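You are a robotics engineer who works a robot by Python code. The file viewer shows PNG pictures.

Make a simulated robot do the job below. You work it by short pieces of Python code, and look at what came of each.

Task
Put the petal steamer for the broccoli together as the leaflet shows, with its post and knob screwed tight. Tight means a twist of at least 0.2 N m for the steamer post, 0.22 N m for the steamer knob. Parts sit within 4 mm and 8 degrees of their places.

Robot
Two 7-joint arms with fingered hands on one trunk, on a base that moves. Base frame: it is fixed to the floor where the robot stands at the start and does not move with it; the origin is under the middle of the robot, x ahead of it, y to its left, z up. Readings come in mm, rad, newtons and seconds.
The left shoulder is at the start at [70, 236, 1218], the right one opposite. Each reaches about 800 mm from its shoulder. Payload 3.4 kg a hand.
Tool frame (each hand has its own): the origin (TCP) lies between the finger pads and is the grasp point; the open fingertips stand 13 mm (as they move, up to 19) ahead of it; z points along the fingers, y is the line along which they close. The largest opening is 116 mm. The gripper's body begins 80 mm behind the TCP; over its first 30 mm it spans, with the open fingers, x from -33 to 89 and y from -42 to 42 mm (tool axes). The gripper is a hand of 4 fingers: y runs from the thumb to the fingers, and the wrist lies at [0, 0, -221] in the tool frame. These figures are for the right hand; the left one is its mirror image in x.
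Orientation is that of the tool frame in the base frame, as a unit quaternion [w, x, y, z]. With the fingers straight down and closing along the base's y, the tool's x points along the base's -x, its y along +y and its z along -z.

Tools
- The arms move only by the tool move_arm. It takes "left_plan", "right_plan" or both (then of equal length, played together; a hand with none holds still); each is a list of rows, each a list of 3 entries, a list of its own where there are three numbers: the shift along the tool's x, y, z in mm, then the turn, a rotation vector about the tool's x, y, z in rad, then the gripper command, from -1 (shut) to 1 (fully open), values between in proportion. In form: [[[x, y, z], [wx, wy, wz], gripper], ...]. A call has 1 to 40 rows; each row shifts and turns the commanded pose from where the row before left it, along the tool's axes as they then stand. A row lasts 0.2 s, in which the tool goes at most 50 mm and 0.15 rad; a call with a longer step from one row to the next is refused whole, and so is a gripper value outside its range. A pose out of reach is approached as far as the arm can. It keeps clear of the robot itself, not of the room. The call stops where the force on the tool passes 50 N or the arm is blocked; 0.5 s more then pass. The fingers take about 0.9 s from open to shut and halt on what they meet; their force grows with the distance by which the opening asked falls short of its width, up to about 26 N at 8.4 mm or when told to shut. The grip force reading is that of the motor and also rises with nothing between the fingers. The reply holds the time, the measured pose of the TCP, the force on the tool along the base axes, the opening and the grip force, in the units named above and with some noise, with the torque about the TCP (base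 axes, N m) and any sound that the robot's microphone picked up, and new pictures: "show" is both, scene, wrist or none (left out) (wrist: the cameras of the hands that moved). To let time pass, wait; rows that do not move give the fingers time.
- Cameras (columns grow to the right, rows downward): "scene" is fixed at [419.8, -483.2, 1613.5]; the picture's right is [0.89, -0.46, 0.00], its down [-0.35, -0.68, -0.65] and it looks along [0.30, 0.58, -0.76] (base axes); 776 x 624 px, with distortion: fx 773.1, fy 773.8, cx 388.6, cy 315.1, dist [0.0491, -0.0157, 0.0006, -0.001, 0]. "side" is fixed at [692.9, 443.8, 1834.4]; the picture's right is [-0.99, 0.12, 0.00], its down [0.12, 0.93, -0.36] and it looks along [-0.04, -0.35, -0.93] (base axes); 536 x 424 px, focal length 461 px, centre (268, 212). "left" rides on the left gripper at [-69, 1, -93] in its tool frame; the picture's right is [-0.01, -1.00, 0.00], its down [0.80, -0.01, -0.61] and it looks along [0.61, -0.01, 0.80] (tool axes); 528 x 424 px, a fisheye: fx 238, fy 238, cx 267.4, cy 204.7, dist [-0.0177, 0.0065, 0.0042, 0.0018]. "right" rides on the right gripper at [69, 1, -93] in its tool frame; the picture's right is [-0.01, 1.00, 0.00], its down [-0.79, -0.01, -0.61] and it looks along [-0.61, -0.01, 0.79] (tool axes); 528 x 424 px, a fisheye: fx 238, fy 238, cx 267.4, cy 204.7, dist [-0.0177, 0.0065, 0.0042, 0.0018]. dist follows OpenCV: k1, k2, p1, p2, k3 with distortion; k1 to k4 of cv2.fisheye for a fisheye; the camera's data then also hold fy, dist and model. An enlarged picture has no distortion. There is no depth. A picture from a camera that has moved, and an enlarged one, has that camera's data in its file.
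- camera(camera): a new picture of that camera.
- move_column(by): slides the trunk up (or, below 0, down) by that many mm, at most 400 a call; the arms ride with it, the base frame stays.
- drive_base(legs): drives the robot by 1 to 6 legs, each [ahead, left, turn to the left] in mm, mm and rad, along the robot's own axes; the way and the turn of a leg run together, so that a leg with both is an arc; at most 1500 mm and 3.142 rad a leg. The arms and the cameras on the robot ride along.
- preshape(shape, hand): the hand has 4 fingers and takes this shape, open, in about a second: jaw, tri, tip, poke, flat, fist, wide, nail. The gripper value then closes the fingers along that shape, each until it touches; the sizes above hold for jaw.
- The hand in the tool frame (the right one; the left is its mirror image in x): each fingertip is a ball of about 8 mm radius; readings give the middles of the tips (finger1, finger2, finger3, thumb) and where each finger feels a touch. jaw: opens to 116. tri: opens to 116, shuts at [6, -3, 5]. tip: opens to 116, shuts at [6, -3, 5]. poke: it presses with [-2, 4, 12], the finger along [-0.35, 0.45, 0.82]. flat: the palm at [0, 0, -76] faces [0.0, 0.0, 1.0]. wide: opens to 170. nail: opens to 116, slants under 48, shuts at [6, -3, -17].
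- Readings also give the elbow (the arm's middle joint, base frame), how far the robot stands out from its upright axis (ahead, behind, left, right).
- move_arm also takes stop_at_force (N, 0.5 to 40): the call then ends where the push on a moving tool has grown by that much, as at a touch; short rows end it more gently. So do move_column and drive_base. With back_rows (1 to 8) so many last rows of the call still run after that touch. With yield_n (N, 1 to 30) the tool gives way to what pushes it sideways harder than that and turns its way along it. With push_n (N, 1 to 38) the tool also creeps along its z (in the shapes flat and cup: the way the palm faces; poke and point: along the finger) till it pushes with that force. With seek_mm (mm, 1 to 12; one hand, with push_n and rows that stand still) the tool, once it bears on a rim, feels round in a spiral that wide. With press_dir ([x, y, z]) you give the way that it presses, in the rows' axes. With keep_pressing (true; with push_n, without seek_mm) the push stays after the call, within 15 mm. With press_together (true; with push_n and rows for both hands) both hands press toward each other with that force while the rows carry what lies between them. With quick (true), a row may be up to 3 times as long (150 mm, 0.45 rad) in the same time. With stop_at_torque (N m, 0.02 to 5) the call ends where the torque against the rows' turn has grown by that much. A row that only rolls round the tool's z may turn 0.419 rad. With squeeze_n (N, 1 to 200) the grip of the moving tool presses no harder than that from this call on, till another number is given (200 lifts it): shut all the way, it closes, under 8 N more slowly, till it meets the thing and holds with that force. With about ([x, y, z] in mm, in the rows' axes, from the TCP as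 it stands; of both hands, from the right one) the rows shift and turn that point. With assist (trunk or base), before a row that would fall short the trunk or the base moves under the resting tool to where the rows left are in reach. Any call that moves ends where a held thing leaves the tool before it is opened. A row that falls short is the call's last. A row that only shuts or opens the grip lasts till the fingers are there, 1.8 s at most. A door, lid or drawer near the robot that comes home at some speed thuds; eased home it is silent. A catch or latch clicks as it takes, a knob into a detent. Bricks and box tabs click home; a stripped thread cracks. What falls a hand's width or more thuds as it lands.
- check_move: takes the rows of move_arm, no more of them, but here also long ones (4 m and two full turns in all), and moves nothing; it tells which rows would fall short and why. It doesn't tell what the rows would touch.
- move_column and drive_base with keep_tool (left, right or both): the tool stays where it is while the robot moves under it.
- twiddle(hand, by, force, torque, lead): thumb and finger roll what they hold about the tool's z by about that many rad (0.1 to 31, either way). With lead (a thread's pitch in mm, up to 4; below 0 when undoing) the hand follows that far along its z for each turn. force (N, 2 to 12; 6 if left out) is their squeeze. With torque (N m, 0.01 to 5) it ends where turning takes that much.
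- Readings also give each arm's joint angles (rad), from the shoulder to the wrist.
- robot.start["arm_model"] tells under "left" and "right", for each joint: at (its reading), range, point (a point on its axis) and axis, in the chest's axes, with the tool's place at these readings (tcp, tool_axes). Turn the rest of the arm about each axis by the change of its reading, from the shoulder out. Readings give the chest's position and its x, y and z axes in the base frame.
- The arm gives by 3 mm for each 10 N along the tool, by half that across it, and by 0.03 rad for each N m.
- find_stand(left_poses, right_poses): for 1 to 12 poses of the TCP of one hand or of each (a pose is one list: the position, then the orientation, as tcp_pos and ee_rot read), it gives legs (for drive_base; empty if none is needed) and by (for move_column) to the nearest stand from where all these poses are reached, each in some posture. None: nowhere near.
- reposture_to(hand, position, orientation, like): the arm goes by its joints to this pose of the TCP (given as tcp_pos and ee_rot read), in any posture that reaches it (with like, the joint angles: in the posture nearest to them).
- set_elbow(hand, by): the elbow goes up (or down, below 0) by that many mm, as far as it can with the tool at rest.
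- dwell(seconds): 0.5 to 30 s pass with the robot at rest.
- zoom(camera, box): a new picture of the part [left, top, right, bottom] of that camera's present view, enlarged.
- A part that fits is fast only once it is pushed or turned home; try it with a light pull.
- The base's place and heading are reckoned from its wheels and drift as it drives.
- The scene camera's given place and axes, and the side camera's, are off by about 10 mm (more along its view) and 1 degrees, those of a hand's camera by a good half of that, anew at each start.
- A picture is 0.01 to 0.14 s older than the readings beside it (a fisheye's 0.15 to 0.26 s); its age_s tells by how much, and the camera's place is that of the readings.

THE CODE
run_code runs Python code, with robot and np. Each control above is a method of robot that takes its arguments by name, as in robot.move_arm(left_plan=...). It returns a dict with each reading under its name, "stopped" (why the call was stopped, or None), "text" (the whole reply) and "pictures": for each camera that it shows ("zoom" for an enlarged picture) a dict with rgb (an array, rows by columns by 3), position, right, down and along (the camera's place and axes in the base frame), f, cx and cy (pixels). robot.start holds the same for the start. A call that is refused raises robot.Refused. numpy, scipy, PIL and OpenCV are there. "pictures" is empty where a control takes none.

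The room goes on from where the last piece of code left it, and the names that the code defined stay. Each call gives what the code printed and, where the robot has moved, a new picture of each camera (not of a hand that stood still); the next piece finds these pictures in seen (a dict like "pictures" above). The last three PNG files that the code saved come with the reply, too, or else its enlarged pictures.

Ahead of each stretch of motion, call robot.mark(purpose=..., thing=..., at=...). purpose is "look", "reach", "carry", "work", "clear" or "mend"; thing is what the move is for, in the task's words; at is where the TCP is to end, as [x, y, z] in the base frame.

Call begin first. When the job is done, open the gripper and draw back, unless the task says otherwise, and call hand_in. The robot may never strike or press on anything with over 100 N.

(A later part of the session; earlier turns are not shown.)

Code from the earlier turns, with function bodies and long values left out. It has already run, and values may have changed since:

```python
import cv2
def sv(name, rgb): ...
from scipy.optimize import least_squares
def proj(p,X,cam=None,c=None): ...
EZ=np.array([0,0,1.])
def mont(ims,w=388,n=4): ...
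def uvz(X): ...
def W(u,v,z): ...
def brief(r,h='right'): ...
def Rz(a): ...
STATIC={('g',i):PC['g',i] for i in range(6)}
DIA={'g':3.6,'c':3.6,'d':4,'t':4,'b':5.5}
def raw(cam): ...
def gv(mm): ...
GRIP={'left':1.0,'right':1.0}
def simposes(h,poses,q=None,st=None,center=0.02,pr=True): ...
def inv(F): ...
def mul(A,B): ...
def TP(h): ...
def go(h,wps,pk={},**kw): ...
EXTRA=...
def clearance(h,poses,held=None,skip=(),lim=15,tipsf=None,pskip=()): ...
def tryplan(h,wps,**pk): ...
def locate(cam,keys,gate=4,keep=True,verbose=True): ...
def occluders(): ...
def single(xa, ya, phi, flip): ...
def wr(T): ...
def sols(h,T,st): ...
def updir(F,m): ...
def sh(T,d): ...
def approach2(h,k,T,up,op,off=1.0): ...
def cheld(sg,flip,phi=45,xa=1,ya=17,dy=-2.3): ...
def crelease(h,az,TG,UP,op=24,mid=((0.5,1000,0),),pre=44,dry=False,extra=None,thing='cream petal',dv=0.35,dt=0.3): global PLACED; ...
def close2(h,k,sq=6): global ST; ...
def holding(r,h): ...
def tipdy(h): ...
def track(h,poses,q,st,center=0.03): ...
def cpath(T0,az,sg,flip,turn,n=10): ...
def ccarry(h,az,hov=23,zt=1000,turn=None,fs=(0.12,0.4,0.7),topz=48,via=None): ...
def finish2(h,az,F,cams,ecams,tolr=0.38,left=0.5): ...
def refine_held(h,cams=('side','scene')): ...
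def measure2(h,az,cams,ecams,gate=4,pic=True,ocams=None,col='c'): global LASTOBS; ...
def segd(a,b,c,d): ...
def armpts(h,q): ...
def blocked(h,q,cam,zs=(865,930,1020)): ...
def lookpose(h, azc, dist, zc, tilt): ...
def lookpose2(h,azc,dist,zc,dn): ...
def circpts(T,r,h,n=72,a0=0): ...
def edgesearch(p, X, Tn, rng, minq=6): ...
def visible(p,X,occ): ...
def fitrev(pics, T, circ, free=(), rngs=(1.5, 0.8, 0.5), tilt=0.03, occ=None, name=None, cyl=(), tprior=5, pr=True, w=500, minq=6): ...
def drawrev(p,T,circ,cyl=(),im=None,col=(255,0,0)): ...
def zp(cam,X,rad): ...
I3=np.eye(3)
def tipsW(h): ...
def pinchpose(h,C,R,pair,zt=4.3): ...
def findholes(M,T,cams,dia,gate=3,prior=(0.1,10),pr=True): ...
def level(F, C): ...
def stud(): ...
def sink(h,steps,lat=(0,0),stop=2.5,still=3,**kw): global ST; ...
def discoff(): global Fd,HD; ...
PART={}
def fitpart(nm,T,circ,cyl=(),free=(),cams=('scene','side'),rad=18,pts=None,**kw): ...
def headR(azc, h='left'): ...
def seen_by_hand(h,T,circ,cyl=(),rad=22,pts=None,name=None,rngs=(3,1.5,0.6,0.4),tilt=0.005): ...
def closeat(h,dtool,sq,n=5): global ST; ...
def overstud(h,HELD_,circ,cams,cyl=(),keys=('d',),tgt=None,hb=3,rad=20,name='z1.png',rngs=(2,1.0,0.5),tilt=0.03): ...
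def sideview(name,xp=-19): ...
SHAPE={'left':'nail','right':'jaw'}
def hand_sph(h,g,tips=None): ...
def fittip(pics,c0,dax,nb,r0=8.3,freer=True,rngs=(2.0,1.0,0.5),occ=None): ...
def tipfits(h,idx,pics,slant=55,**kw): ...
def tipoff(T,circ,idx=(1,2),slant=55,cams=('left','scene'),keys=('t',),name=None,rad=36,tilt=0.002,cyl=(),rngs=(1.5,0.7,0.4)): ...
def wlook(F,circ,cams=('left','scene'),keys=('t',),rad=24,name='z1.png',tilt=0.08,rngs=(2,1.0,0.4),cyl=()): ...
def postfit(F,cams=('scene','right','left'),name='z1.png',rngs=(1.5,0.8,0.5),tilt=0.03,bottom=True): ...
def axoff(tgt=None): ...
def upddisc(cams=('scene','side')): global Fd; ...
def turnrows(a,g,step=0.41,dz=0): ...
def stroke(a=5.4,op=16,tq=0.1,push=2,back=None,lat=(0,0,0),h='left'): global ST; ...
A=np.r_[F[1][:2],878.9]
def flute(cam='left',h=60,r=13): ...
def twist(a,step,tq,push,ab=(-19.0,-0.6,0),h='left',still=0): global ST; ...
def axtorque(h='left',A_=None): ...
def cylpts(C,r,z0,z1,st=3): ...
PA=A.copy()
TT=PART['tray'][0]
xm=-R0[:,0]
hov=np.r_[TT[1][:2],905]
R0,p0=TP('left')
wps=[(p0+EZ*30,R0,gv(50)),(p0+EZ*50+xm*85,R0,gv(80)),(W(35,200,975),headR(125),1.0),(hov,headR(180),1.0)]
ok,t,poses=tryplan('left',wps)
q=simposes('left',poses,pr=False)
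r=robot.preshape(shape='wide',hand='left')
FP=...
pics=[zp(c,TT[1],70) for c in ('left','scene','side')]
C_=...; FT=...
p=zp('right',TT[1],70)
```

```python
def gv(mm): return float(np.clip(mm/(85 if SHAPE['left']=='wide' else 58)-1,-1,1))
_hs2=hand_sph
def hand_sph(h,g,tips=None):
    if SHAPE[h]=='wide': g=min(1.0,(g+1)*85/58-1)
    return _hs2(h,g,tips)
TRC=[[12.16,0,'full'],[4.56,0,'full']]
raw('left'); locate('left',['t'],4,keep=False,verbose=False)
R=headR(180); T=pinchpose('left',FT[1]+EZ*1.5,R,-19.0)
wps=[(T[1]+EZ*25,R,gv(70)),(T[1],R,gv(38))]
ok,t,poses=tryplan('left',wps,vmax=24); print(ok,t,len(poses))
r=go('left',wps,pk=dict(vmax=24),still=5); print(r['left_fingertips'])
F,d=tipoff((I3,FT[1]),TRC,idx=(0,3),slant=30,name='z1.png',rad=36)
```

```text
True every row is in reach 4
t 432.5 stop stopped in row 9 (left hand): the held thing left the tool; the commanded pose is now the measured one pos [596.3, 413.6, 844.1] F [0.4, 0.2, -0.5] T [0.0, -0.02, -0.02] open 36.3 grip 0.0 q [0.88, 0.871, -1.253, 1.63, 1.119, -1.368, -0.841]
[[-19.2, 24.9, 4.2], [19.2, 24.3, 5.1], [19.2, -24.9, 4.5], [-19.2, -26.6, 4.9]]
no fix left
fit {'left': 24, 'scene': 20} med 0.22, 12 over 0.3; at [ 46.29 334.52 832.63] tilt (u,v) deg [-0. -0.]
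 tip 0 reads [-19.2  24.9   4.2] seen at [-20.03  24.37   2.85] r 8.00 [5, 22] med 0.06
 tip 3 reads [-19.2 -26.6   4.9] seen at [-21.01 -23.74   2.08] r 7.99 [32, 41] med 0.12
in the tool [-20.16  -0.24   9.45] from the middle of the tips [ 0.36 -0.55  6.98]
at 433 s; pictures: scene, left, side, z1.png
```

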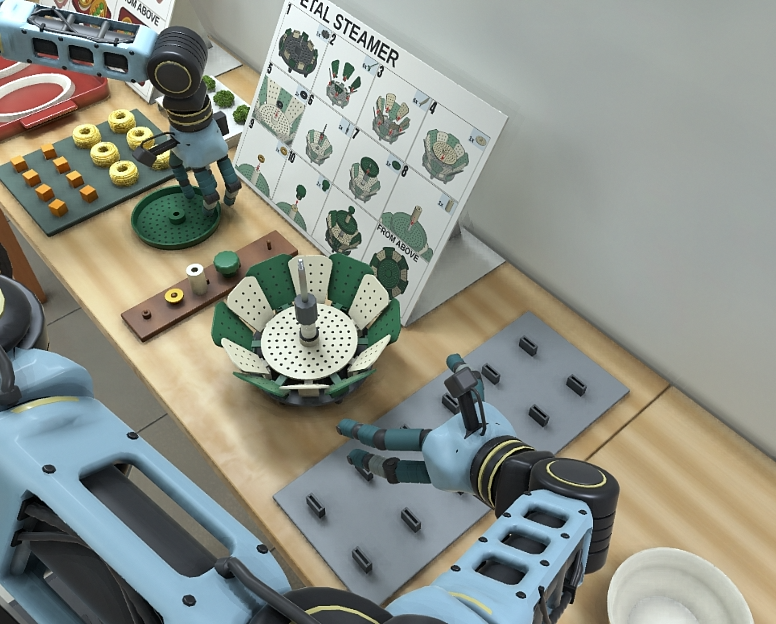

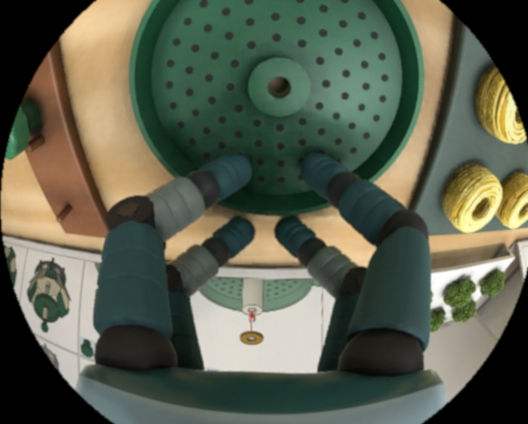

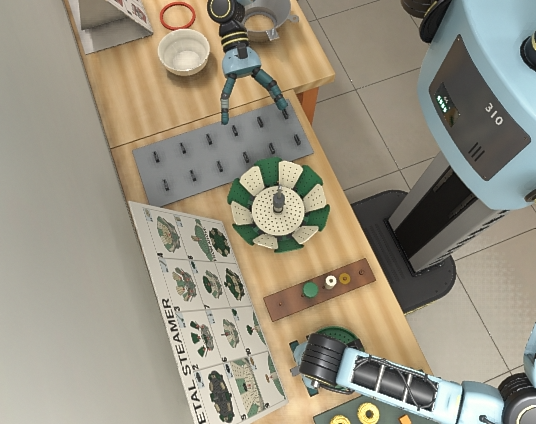

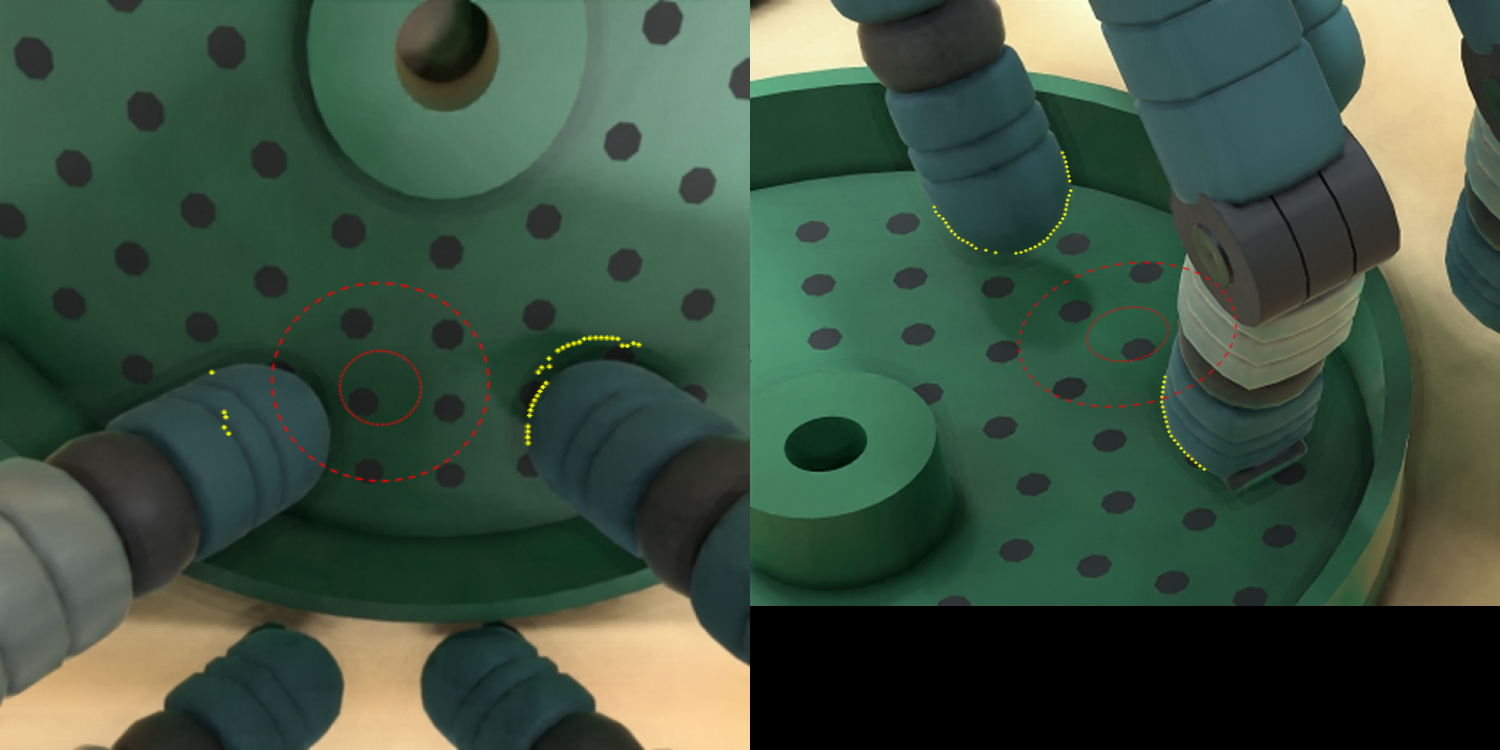

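```python
raw('scene'); raw('side'); raw('left')
TRF=[[12.16,0,'full'],[4.56,0,'full'],[64.9,0,'full'],[61.87,0,'full']]
p=zp('scene',W(15,340,833),75)
def backz(p,uv,z):
    # the point at height z that projects to uv
    s=least_squares(lambda x:(proj(p,np.array([[x[0],x[1],z]]))[0]-uv),W(15,340,z)[:2]); return np.r_[s.x,z]
p1=zp('scene',FT[1]+EZ*3,36); sc=p1['rgb'].shape[1]/750
C=backz(p1,np.array([825-750,443])*sc,833.4); print(uvz(C))
pics=[zp(c,C,70) for c in ('scene','left')]
F,_,_=fitrev(pics[:1],(I3,C),TRF,rngs=(3,1.5,0.6),tilt=0.002,tprior=3,occ=occluders())
F=(I3,backz(pics[0],proj(pics[0],F[1][None])[0],833.4)); print(uvz(F[1]))
sv('z1.png',mont([drawrev(p,F,TRF) for p in pics],750,2))
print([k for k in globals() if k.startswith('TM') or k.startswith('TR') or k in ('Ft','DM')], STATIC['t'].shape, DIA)
```

```text
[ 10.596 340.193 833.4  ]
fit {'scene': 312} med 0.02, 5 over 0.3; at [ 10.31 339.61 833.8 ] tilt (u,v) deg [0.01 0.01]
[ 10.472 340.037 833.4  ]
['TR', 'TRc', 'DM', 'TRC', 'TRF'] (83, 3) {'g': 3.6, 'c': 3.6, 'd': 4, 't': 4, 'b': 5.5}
at 433 s; pictures: z1.png
```

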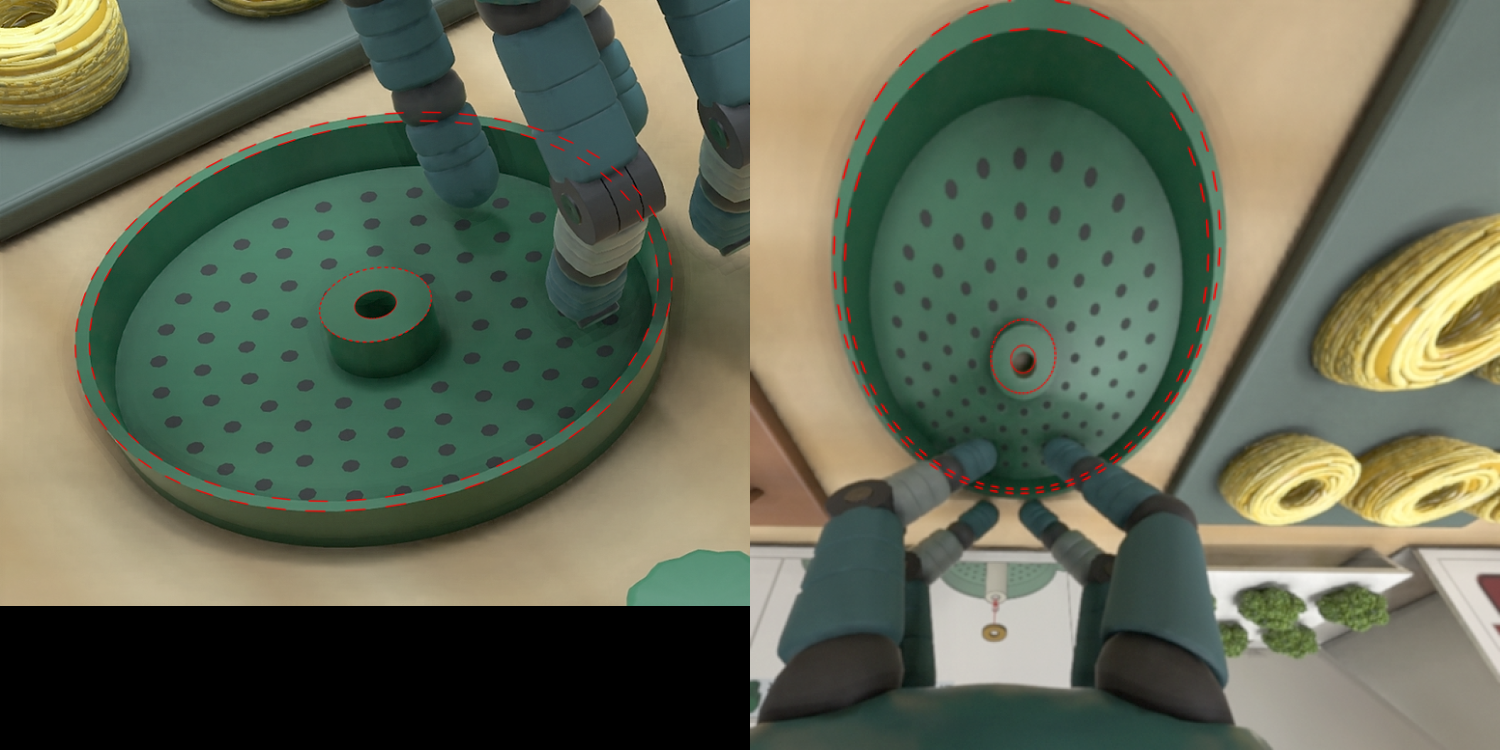

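```python
TM=STATIC['t']-FT[1]
print(TM.mean(0).round(2))
p=zp('scene',F[1]-EZ*11,62); g=cv2.GaussianBlur(p['rgb'].astype(np.float32),(0,0),1.0); sc_=g[...,1]-g[...,0]
best=[]
for a in np.radians(np.arange(-180,180,0.5)):
    uv=proj(p,TM@Rz(a).T+F[1]).round().astype(int); m=(uv[:,0]>=0)&(uv[:,0]<g.shape[1])&(uv[:,1]>=0)&(uv[:,1]<g.shape[0])
    best.append(((sc_[uv[m,1],uv[m,0]]<15).sum(),np.degrees(a)))
best.sort(reverse=True); print(best[:8])
Ft=findholes(TM,(Rz(np.radians(best[0][1])),F[1]),['scene'],DIA['t'],prior=(0.002,1.0))
Ft=findholes(TM,Ft,['scene'],DIA['t'],prior=(0.1,1.0))
```

```text
[ -0.04  -0.23 -10.74]
[(np.int64(36), np.float64(154.0)), (np.int64(36), np.float64(153.5)), (np.int64(36), np.float64(153.0)), (np.int64(36), np.float64(152.5)), (np.int64(36), np.float64(152.0)), (np.int64(36), np.float64(151.5)), (np.int64(36), np.float64(151.0)), (np.int64(36), np.float64(150.5))]
[('scene', 28)] med 0.016 max 0.18 at [ 10.34 339.77 833.52] tilt (u,v) deg [0.   0.03]
[('scene', 28)] med 0.012 max 0.20 at [ 10.37 339.83 833.46] tilt (u,v) deg [0.   0.02]
at 433 s; pictures: 2891_zoom.png, 2892_zoom.png, 2893_zoom.png
```

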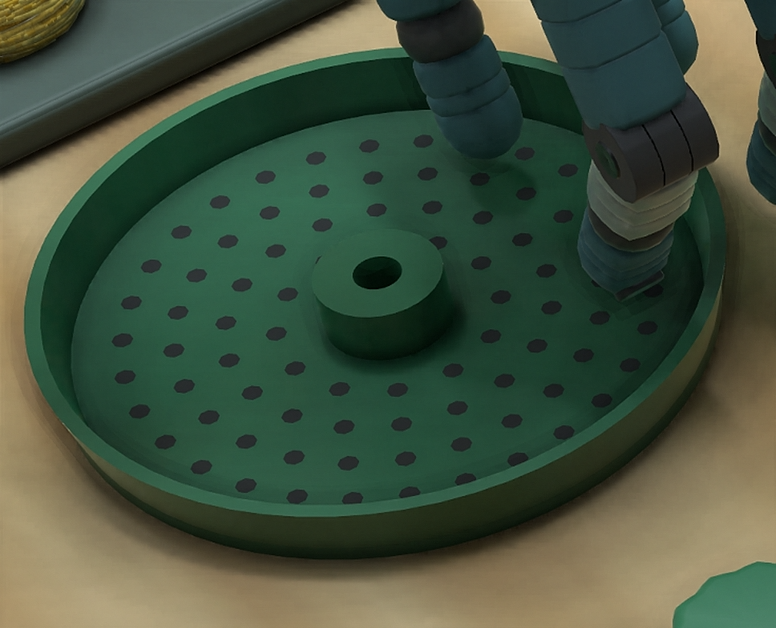

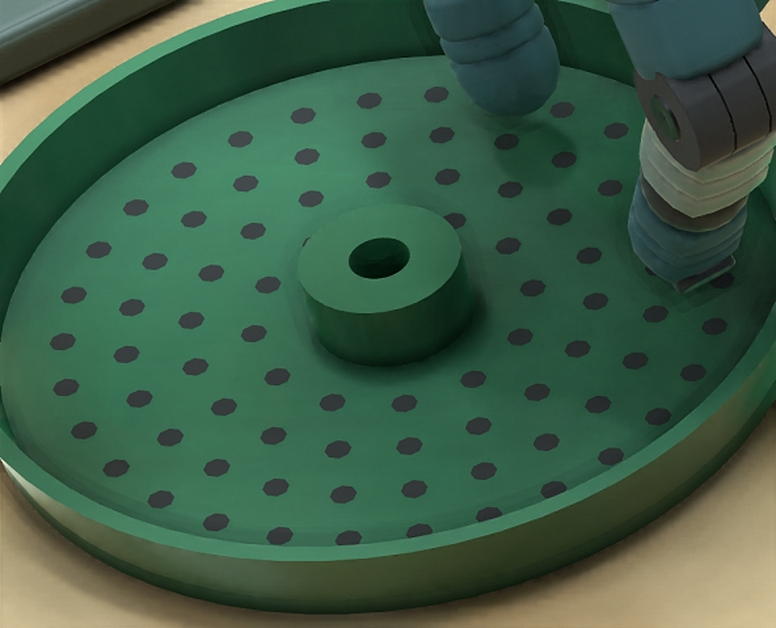

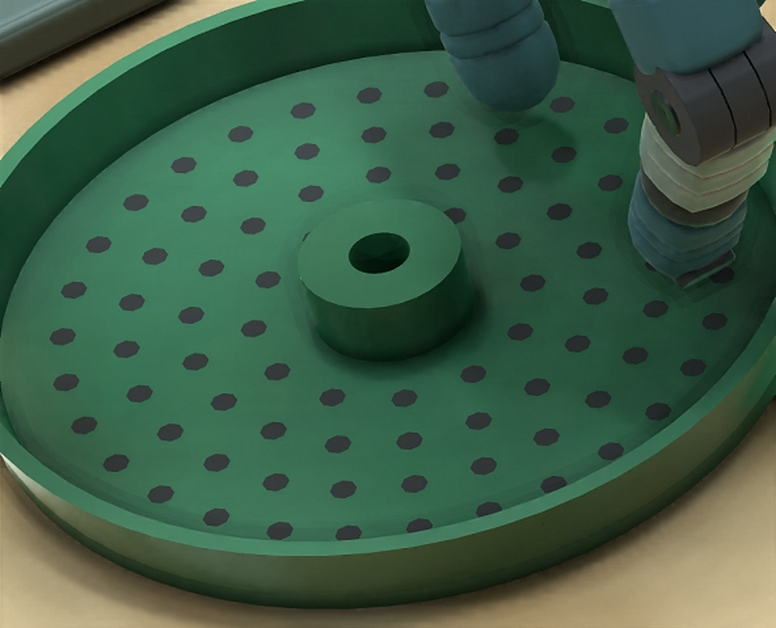

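```python
print(np.unique(np.hypot(TM[:,0],TM[:,1]).round(0),return_counts=True))
def yawsearch(M,C,cam='scene',R0=I3):
    p=zp(cam,C-EZ*11,62); g=p['rgb'].astype(np.float32); s=cv2.GaussianBlur((g[...,1]-g[...,0])/(g.sum(2)+1),(0,0),2.0); out=[]
    for a in np.radians(np.arange(-180,180,0.5)):
        uv=proj(p,M@(Rz(a)@R0).T+C).round().astype(int); uv[:,0]=uv[:,0].clip(0,s.shape[1]-1); uv[:,1]=uv[:,1].clip(0,s.shape[0]-1)
        out.append((s[uv[:,1],uv[:,0]].mean(),np.degrees(a)))
    o=np.array(out); loc=[tuple(o[i].round(3)) for i in range(len(o)) if o[i,0]<=o[(np.arange(-4,5)+i)%len(o),0].min()]; loc.sort(); print(loc[:5]); return Rz(np.radians(loc[0][1]))@R0
R_=yawsearch(TM,Ft[1])
Ft=findholes(TM,(R_,Ft[1]),['scene'],DIA['t'],prior=(0.1,1.0))
sv('z1.png',np.zeros((10,10,3),np.uint8))
```

```text
(array([21., 30., 31., 40., 49., 50.]), array([11, 12,  6, 24, 22,  8]))
[(np.float64(0.138), np.float64(-178.5)), (np.float64(0.14), np.float64(-162.5)), (np.float64(0.14), np.float64(-162.0)), (np.float64(0.141), np.float64(-156.5)), (np.float64(0.141), np.float64(161.5))]
[('scene', 22)] med 0.021 max 0.08 at [ 10.43 339.94 833.36] tilt (u,v) deg [0.02 0.02]
at 433 s; pictures: z1.png
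```

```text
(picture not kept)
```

```python
print(Rz(90).round(2))
def yawsearch(M,C,cam='scene',R0=I3):
    p=zp(cam,C-EZ*11,62); g=p['rgb'].astype(np.float32); s=cv2.GaussianBlur((g[...,1]-g[...,0])/(g.sum(2)+1),(0,0),2.0); out=[]
    for a in np.arange(-180,180,0.5):
        uv=proj(p,M@(Rz(a)@R0).T+C).round().astype(int); uv[:,0]=uv[:,0].clip(0,s.shape[1]-1); uv[:,1]=uv[:,1].clip(0,s.shape[0]-1)
        out.append((s[uv[:,1],uv[:,0]].mean(),a))
    o=np.array(out); loc=[tuple(float(x) for x in o[i].round(3)) for i in range(len(o)) if o[i,0]<=o[(np.arange(-4,5)+i)%len(o),0].min()]; loc.sort(); print(loc[:8]); return Rz(loc[0][1])@R0
R_=yawsearch(TM,Ft[1])
Ft=findholes(TM,(R_,Ft[1]),['scene'],DIA['t'],prior=(0.1,1.0))
STATIC['t']=TM@Ft[0].T+Ft[1]
raw('left'); locate('left',['t'],4,keep=False)
print('hub in the tool',mul(inv(TP('left')),Ft)[1].round(2), [uvz(t).round(1) for t in tipsW('left')])
sv('z1.png',np.zeros((10,10,3),np.uint8))
```

```text
[[ 0. -1.  0.]
 [ 1.  0.  0.]
 [ 0.  0.  1.]]
[(0.047, 33.5), (0.049, -146.5), (0.049, -86.5), (0.049, -26.5), (0.049, 93.5), (0.049, 153.5), (0.123, 20.5), (0.123, 80.5)]
[('scene', 67)] med 0.019 max 0.37 at [ 10.4  339.82 833.46] tilt (u,v) deg [0.03 0.04]
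locate left {'t': 64} med 0.034 max 0.19 rot [ 1.6 -1.6 -3.5] shift [-1.41 -0.62 -3.18] at pts [1.51 1.   3.22]
hub in the tool [-54.36  -6.04   5.28] [array([ 45.5, 308.9, 834.7]), array([ 83.9, 309.5, 833.8]), array([ 84. , 358.7, 834.4]), array([ 45.6, 360.4, 833.9])]
at 433 s; pictures: z1.png
```

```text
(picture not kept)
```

```python
raw('left'); R0,p0=TP('left'); print(uvz(p0))
T=pinchpose('left',Ft[1]+EZ*1.5,headR(180),-19.0); print(uvz(T[1]))
robot.mark(purpose='mend',thing='green tray',at=[float(x) for x in T[1]])
GRIP['left']=gv(38)
wps=[(p0+EZ*12,R0,gv(38)),(T[1]+EZ*13,T[0],gv(38)),(T[1],T[0],gv(38))]
ok,t,poses=tryplan('left',wps,vmax=14,blend=False); print(ok,t,[uvz(p[0]).round(0) for p in poses])
r=go('left',wps,pk=dict(vmax=14,blend=False),still=4); print(r['left_fingertips'])
Ft=findholes(TM,Ft,['scene'],DIA['t'],prior=(0.1,1.0)); STATIC['t']=TM@Ft[0].T+Ft[1]
F,d=tipoff((I3,Ft[1]),TRC,idx=(0,3),slant=30,name='z1.png',rad=36)
```

```text
[ 66.406 334.218 842.159]
[ 29.396 339.825 839.259]
True every row is in reach [array([ 66., 334., 848.]), array([ 63., 335., 854.]), array([ 51., 336., 853.]), array([ 40., 338., 853.]), array([ 29., 340., 851.]), array([ 29., 340., 843.]), array([ 29., 340., 839.])]
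t 434.9 stop None pos [561.0, 412.2, 839.8] F [1.5, -0.3, -0.1] T [0.02, -0.01, 0.01] open 37.9 grip 0.0 q [0.819, 0.97, -1.257, 1.78, 1.094, -1.342, -0.778]
[[-18.3, 26.5, 5.7], [18.8, 26.9, 5.4], [18.5, -26.5, 4.5], [-19.2, -26.6, 4.9]]
[('scene', 44)] med 0.021 max 0.59 at [ 10.4  339.82 833.45] tilt (u,v) deg [0.04 0.02]
fit {'left': 130, 'scene': 94} med 0.02, 6 over 0.3; at [ 10.48 339.86 833.48] tilt (u,v) deg [-0.01  0.  ]
 tip 0 reads [-18.3  26.5   5.7] seen at [-17.73  26.43   4.33] r 8.00 [44, 21] med 0.07
 tip 3 reads [-19.2 -26.6   4.9] seen at [-17.94 -27.18   4.47] r 7.99 [42, 47] med 0.08
in the tool [-18.2   -1.11   5.23] from the middle of the tips [-0.37 -0.74  0.83]
at 435 s; pictures: scene, left, side, z1.png
```

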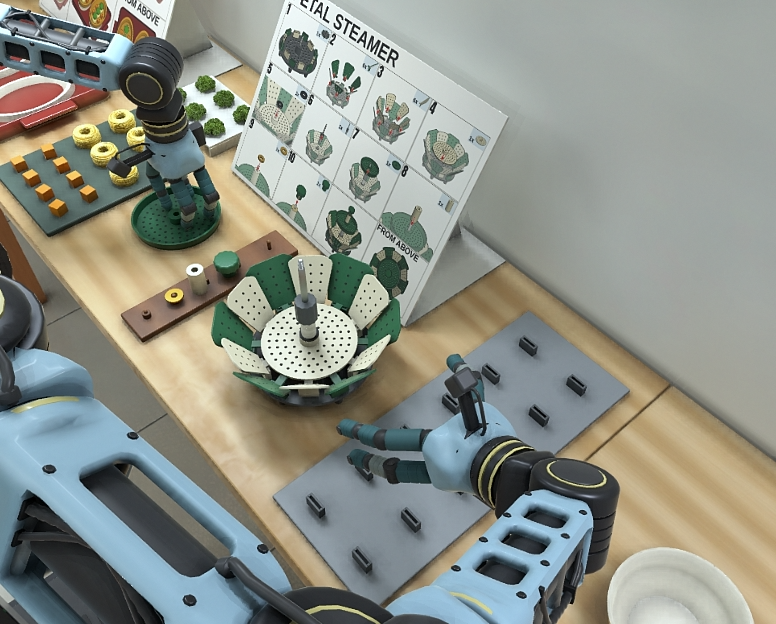

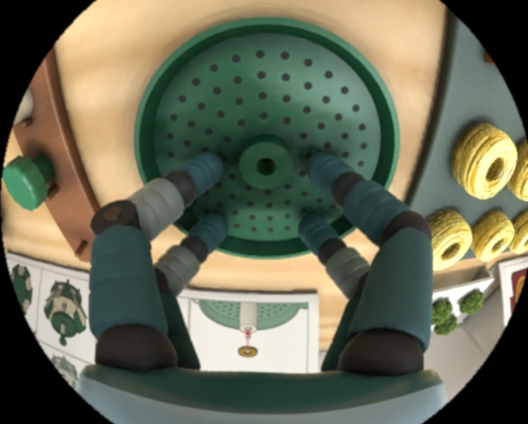

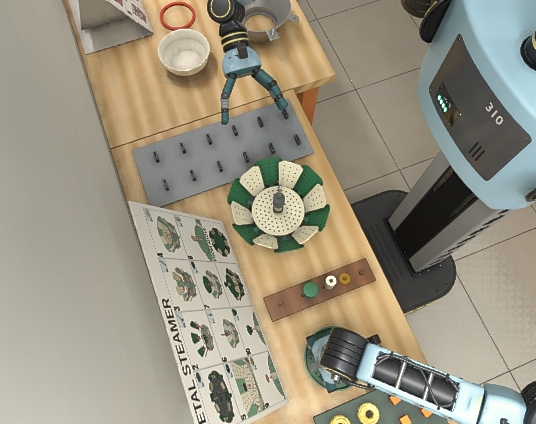

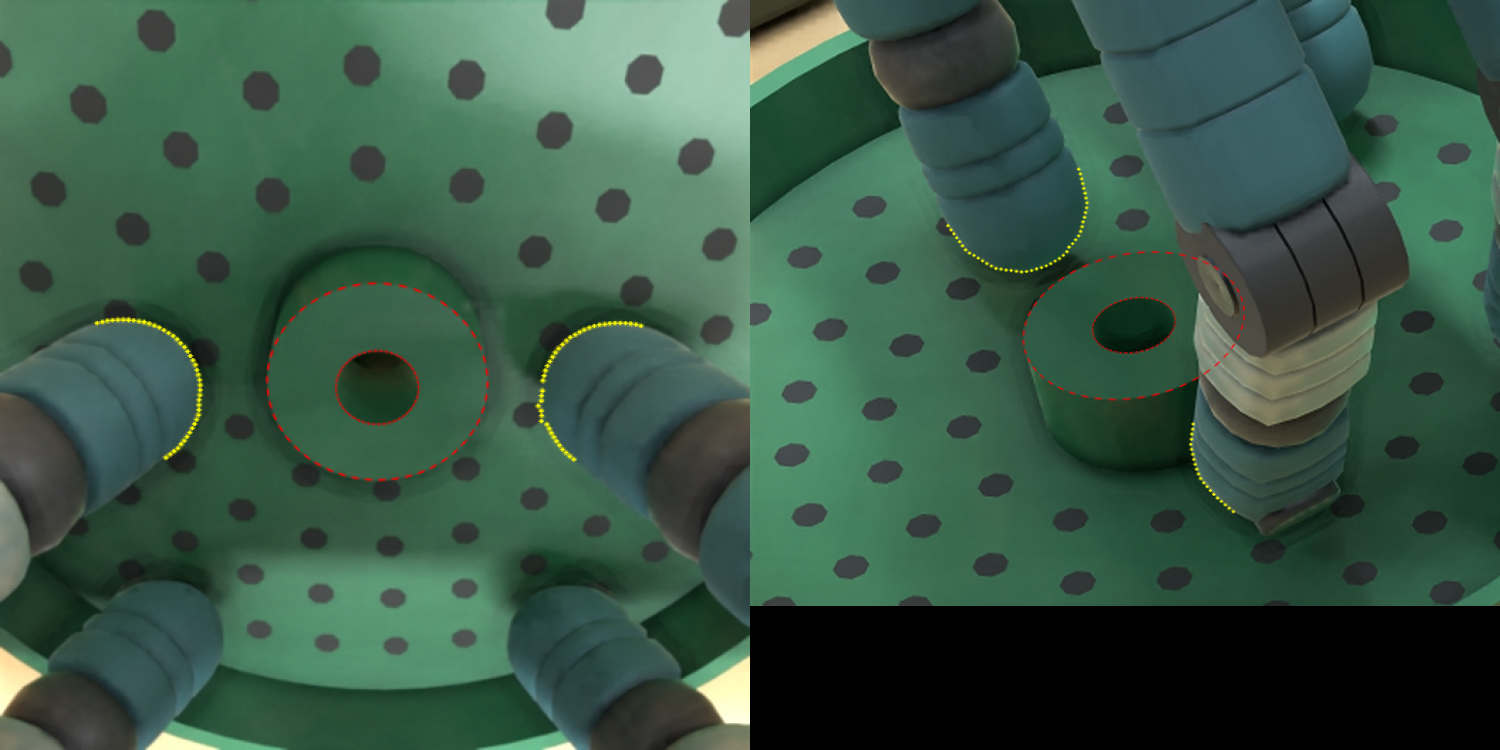

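```python
R0,p0=TP('left'); lat=R0@np.array([-0.25,-0.4,0])
robot.mark(purpose='reach',thing='green tray',at=[float(x) for x in p0-EZ*3])
r=sink('left',[1.2,1.0,0.6],lat=lat[:2],stop=3.0,still=4)
F,d=tipoff((I3,Ft[1]),TRC,idx=(0,3),slant=30,name='z1.png',rad=36)
```

```text
t 436.5 stop None pos [558.5, 411.1, 836.9] F [0.4, 0.7, 1.2] T [-0.01, -0.02, -0.02] open 38.0 grip 0.1 q [0.813, 0.97, -1.258, 1.778, 1.091, -1.337, -0.778]
mean force [0.44, 0.27, 1.04] [[-20.5, 29.1, 13.7], [16.8, 29.9, 14.0], None, [-17.9, -28.5, 15.2]]
fit {'left': 131, 'scene': 94} med 0.02, 7 over 0.3; at [ 10.47 339.85 833.49] tilt (u,v) deg [-0.01  0.01]
 tip 0 reads [-19.3  27.7   3.1] seen at [-17.87  26.65   4.02] r 7.99 [44, 21] med 0.06
 tip 3 reads [-19.2 -26.6   4.9] seen at [-18.07 -27.13   4.16] r 7.98 [41, 45] med 0.10
in the tool [-17.37  -0.78   2.25] from the middle of the tips [ 0.59 -0.54 -1.84]
at 437 s; pictures: scene, side, z1.png
```

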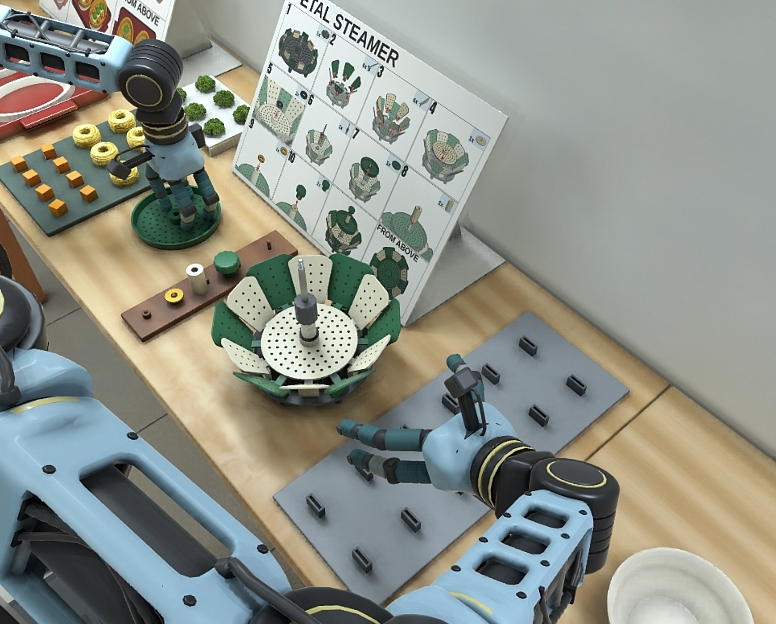

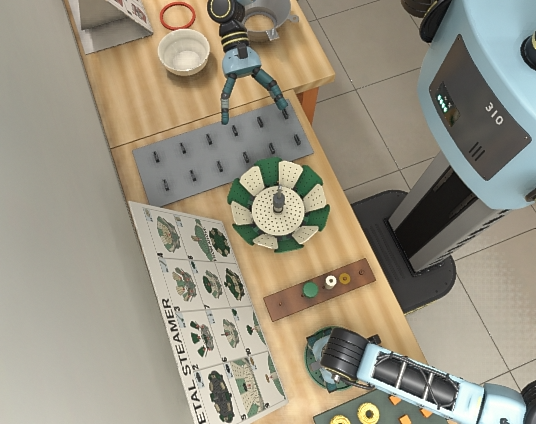

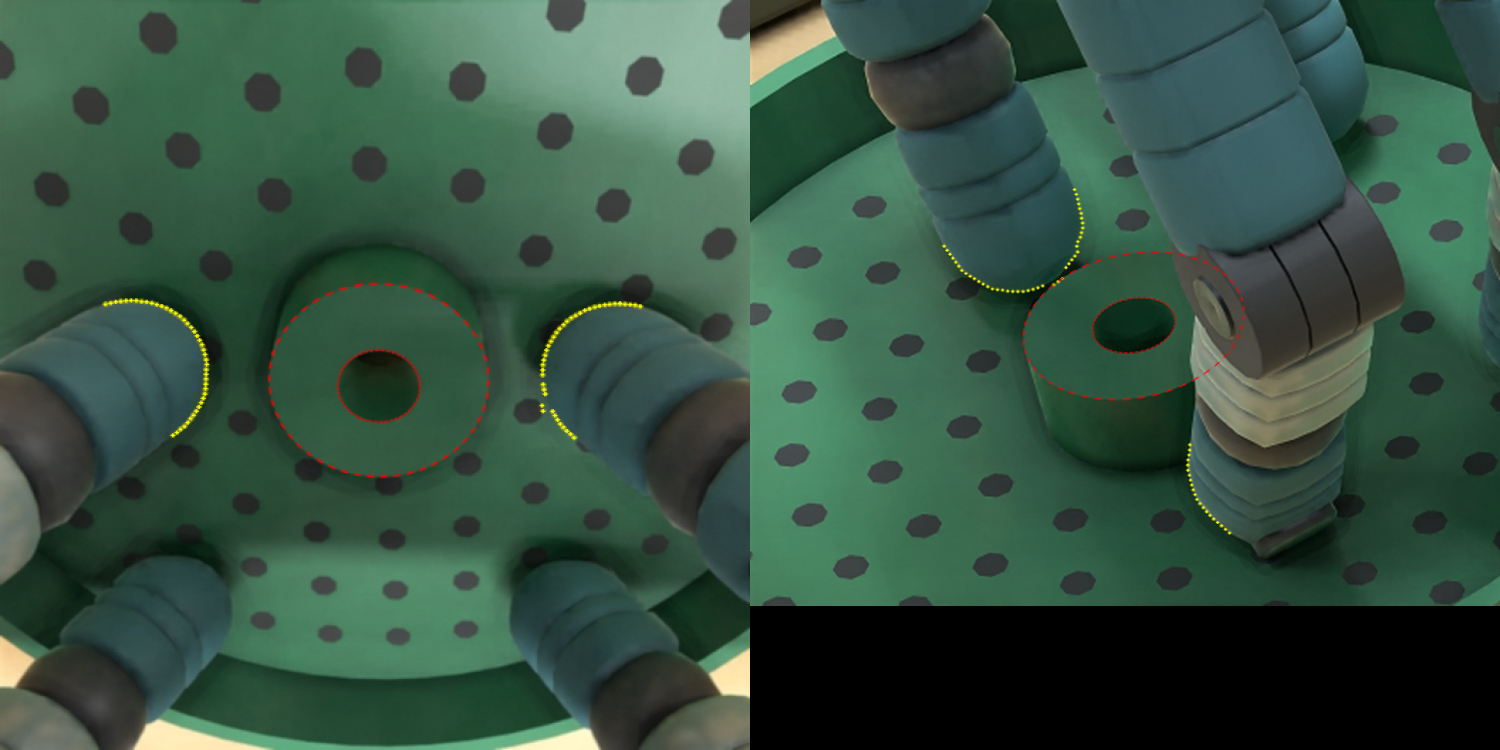

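```python
r=closeat('left',(0.25,-0.2,0),14,n=6)
Ft=findholes(TM,Ft,['scene'],DIA['t'],prior=(0.1,1.0)) if raw('scene') else None; STATIC['t']=TM@Ft[0].T+Ft[1]
F,d=tipoff((I3,Ft[1]),TRC,idx=(0,3),slant=35,name='z1.png',rad=36)
```

```text
t 438.5 stop None pos [559.8, 411.6, 835.8] F [-0.9, 0.0, -0.1] T [-0.01, -0.03, -0.01] open 11.4 grip 4.0 q [0.813, 0.97, -1.258, 1.778, 1.093, -1.337, -0.778]
[[-19.3, 19.1, 4.3], [19.3, 6.3, 4.8], [19.2, -5.3, 4.3], [-19.5, -15.8, 3.7]] [[-18.1, 13.2, 3.8], None, None, [-18.7, -10.3, 3.3]] [0.11, 0.17, 0.25]
[('scene', 47)] med 0.025 max 0.80 at [ 10.43 338.23 833.29] tilt (u,v) deg [0.05 0.05]
fit {'left': 72, 'scene': 30} med 0.03, 2 over 0.3; at [ 10.51 338.28 833.34] tilt (u,v) deg [-0.02  0.  ]
 tip 0 reads [-19.3  19.1   4.3] seen at [-18.12  20.37   3.62] r 8.00 [40, 23] med 0.08
 tip 3 reads [-19.5 -15.8   3.7] seen at [-18.03 -18.01   4.34] r 7.99 [39, 24] med 0.10
in the tool [-17.53   1.08   2.89] from the middle of the tips [ 0.54 -0.1  -1.09]
at 439 s; pictures: scene, left, side, z1.png
```

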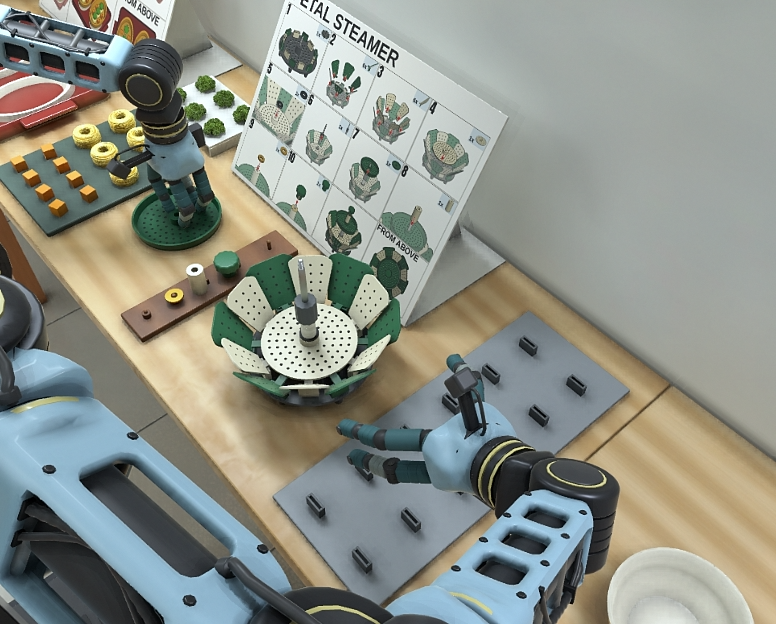

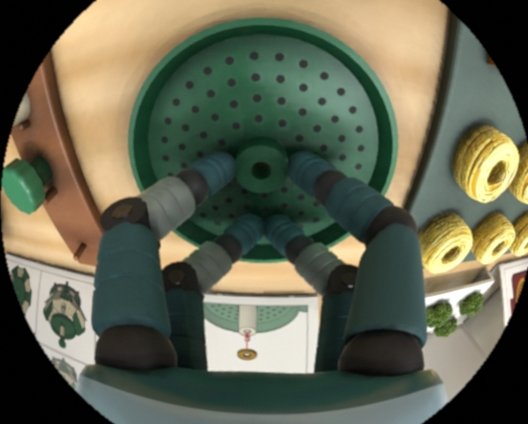

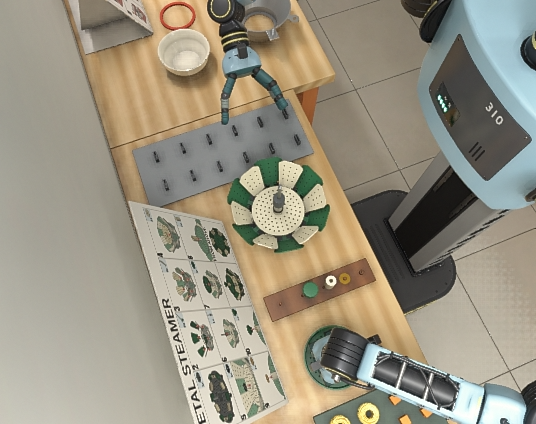

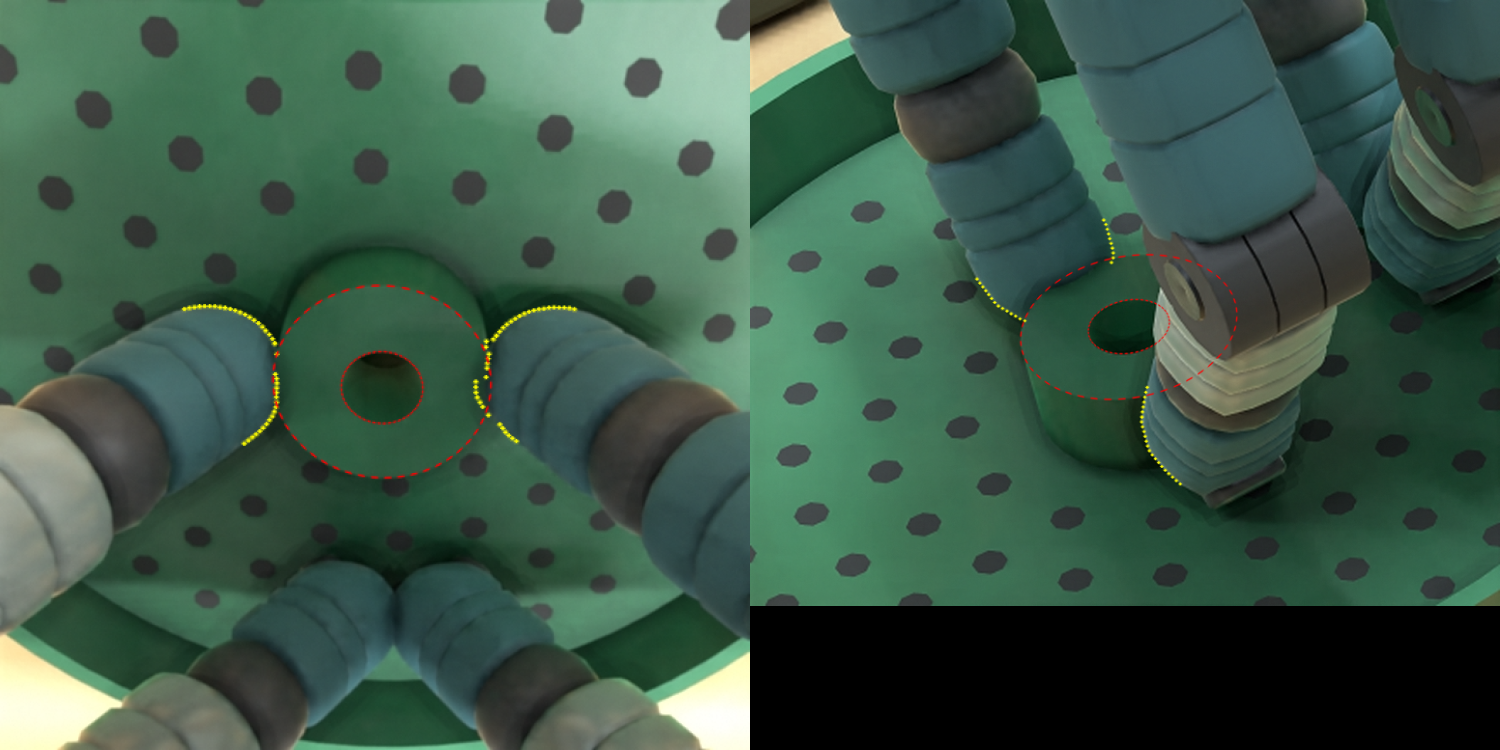

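```python
HT=mul(inv(TP('left')),Ft)
tip=FP[1]+FP[0][:,2]*126
robot.mark(purpose='carry',thing='green tray',at=[float(tip[0]),float(tip[1]),956.0])
R0,p0=TP('left')
rows=[[[0,0,0],[0,0,0],-1]]*2+[[[0,0,-3],[0,0,0],-1],[[0,0,-5],[0,0,0],-1]]+[[[0,0,0],[0,0,0],-1]]*3
r=robot.move_arm(left_plan=rows); ST=r; brief(r,'left'); print(r['left_fingertips'],r.get('left_touch'),r.get('left_mean force'))
def inhand(M,H,dia,cam='left'):
    raw(cam); T=TP(cam); F=findholes(M,mul(T,H),[cam],dia,prior=(0.2,5),pr=False); H=mul(inv(TP(cam)),F)
    print('in the hand',H[1].round(2),'axis',H[0][:,2].round(3)); return H
print('before',HT[1].round(2),HT[0][:,2].round(3)); HT=inhand(TM,HT,DIA['t'])
sv('z1.png',zp('left',mul(TP('left'),HT)[1],36)['rgb'])
```

```text
t 440.1 stop None pos [560.6, 411.7, 845.3] F [0.7, -0.3, 0.1] T [-0.01, -0.03, -0.04] open 11.1 grip 14.3 q [0.824, 0.977, -1.25, 1.794, 1.101, -1.354, -0.775]
[[-18.9, 18.1, 3.4], [18.5, 5.3, 4.1], [18.2, -5.8, 4.1], [-18.9, -14.9, 4.3]] [[-17.9, 13.1, 4.2], None, None, [-18.9, -9.9, 4.0]] [-0.18, 0.39, -0.69]
before [-17.61   1.13   2.94] [ 0.006 -0.003 -1.   ]
in the hand [-17.61   1.44   2.35] axis [ 0.01   0.018 -1.   ]
at 440 s; pictures: scene, left, side, z1.png
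```

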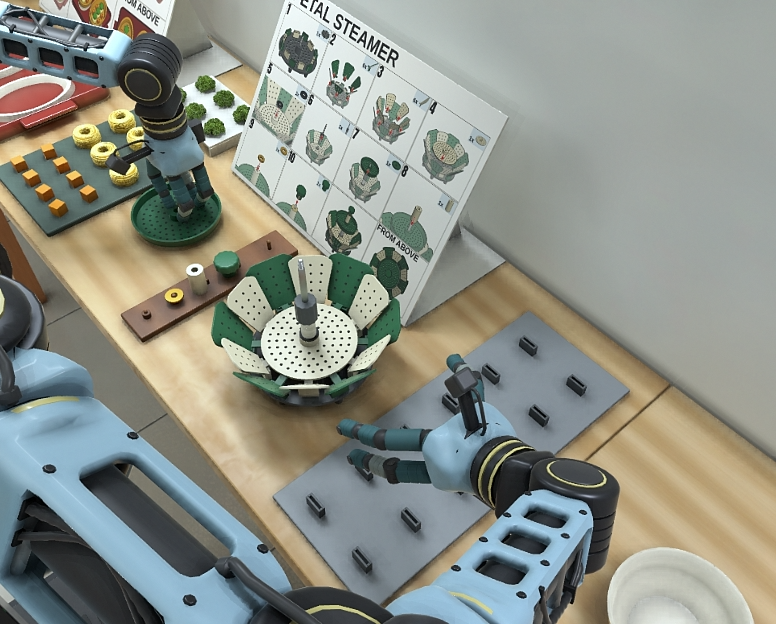

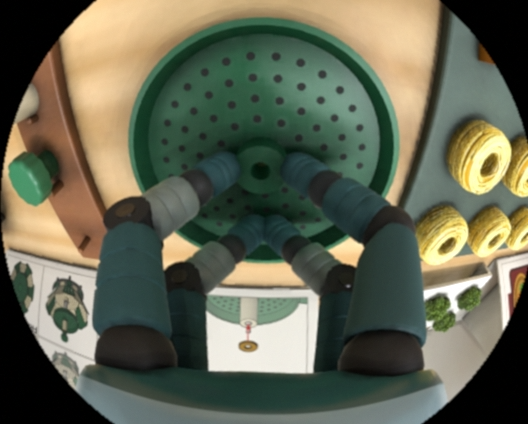

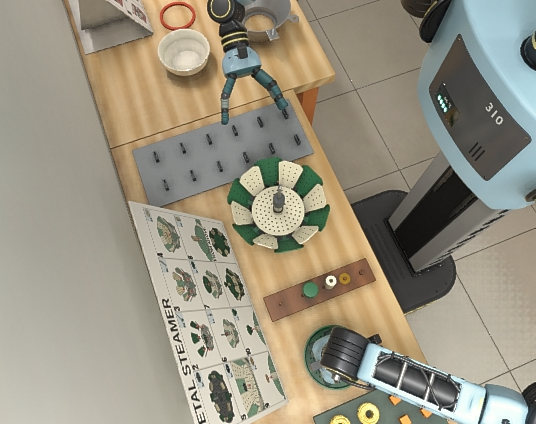

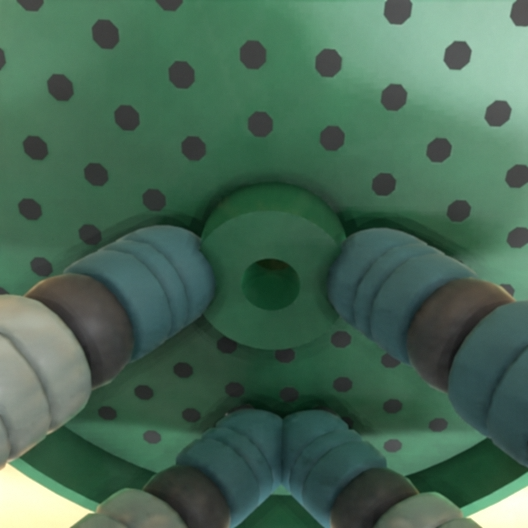

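```python
STATIC.pop('t',None); EXTRA.pop('tray',None)
raw('scene'); raw('side'); upddisc(); locate('right',['d'],4,keep=False)
pics=[zp(c,[FP[1]+EZ*105,FP[1]+EZ*128],9) for c in ('scene','side','right')]
Fq=(I3,np.r_[FP[1][:2],1005.0])
Fq,C_,Y_=fitrev(pics,Fq,[[2.0,0,'full']],cyl=[[4.0,-28,-14]],free=[(0,0),('c',0)],rngs=(0.6,0.4,0.3),tilt=0.002,name='z1.png',w=520)
print(uvz(Fq[1]))
```

```text
disc at [  2.06   1.45 876.16] turned since start deg -8.97 tilt [-0.02  0.03]
locate right {'d': 75} med 0.008 max 0.17 rot [-0.9  0.1 -1. ] shift [-2.23  1.91 -0.86] at pts [ 2.32 -1.71  1.08]
fit {'scene': 78, 'side': 76, 'right': 42} med 0.08, 7 over 0.3; at [   2.04    0.93 1005.91] tilt (u,v) deg [-0.02 -0.01] [[np.float64(2.04), 0]] [np.float64(4.0)]
[   2.039    0.933 1005.91 ]
at 440 s; pictures: z1.png
```

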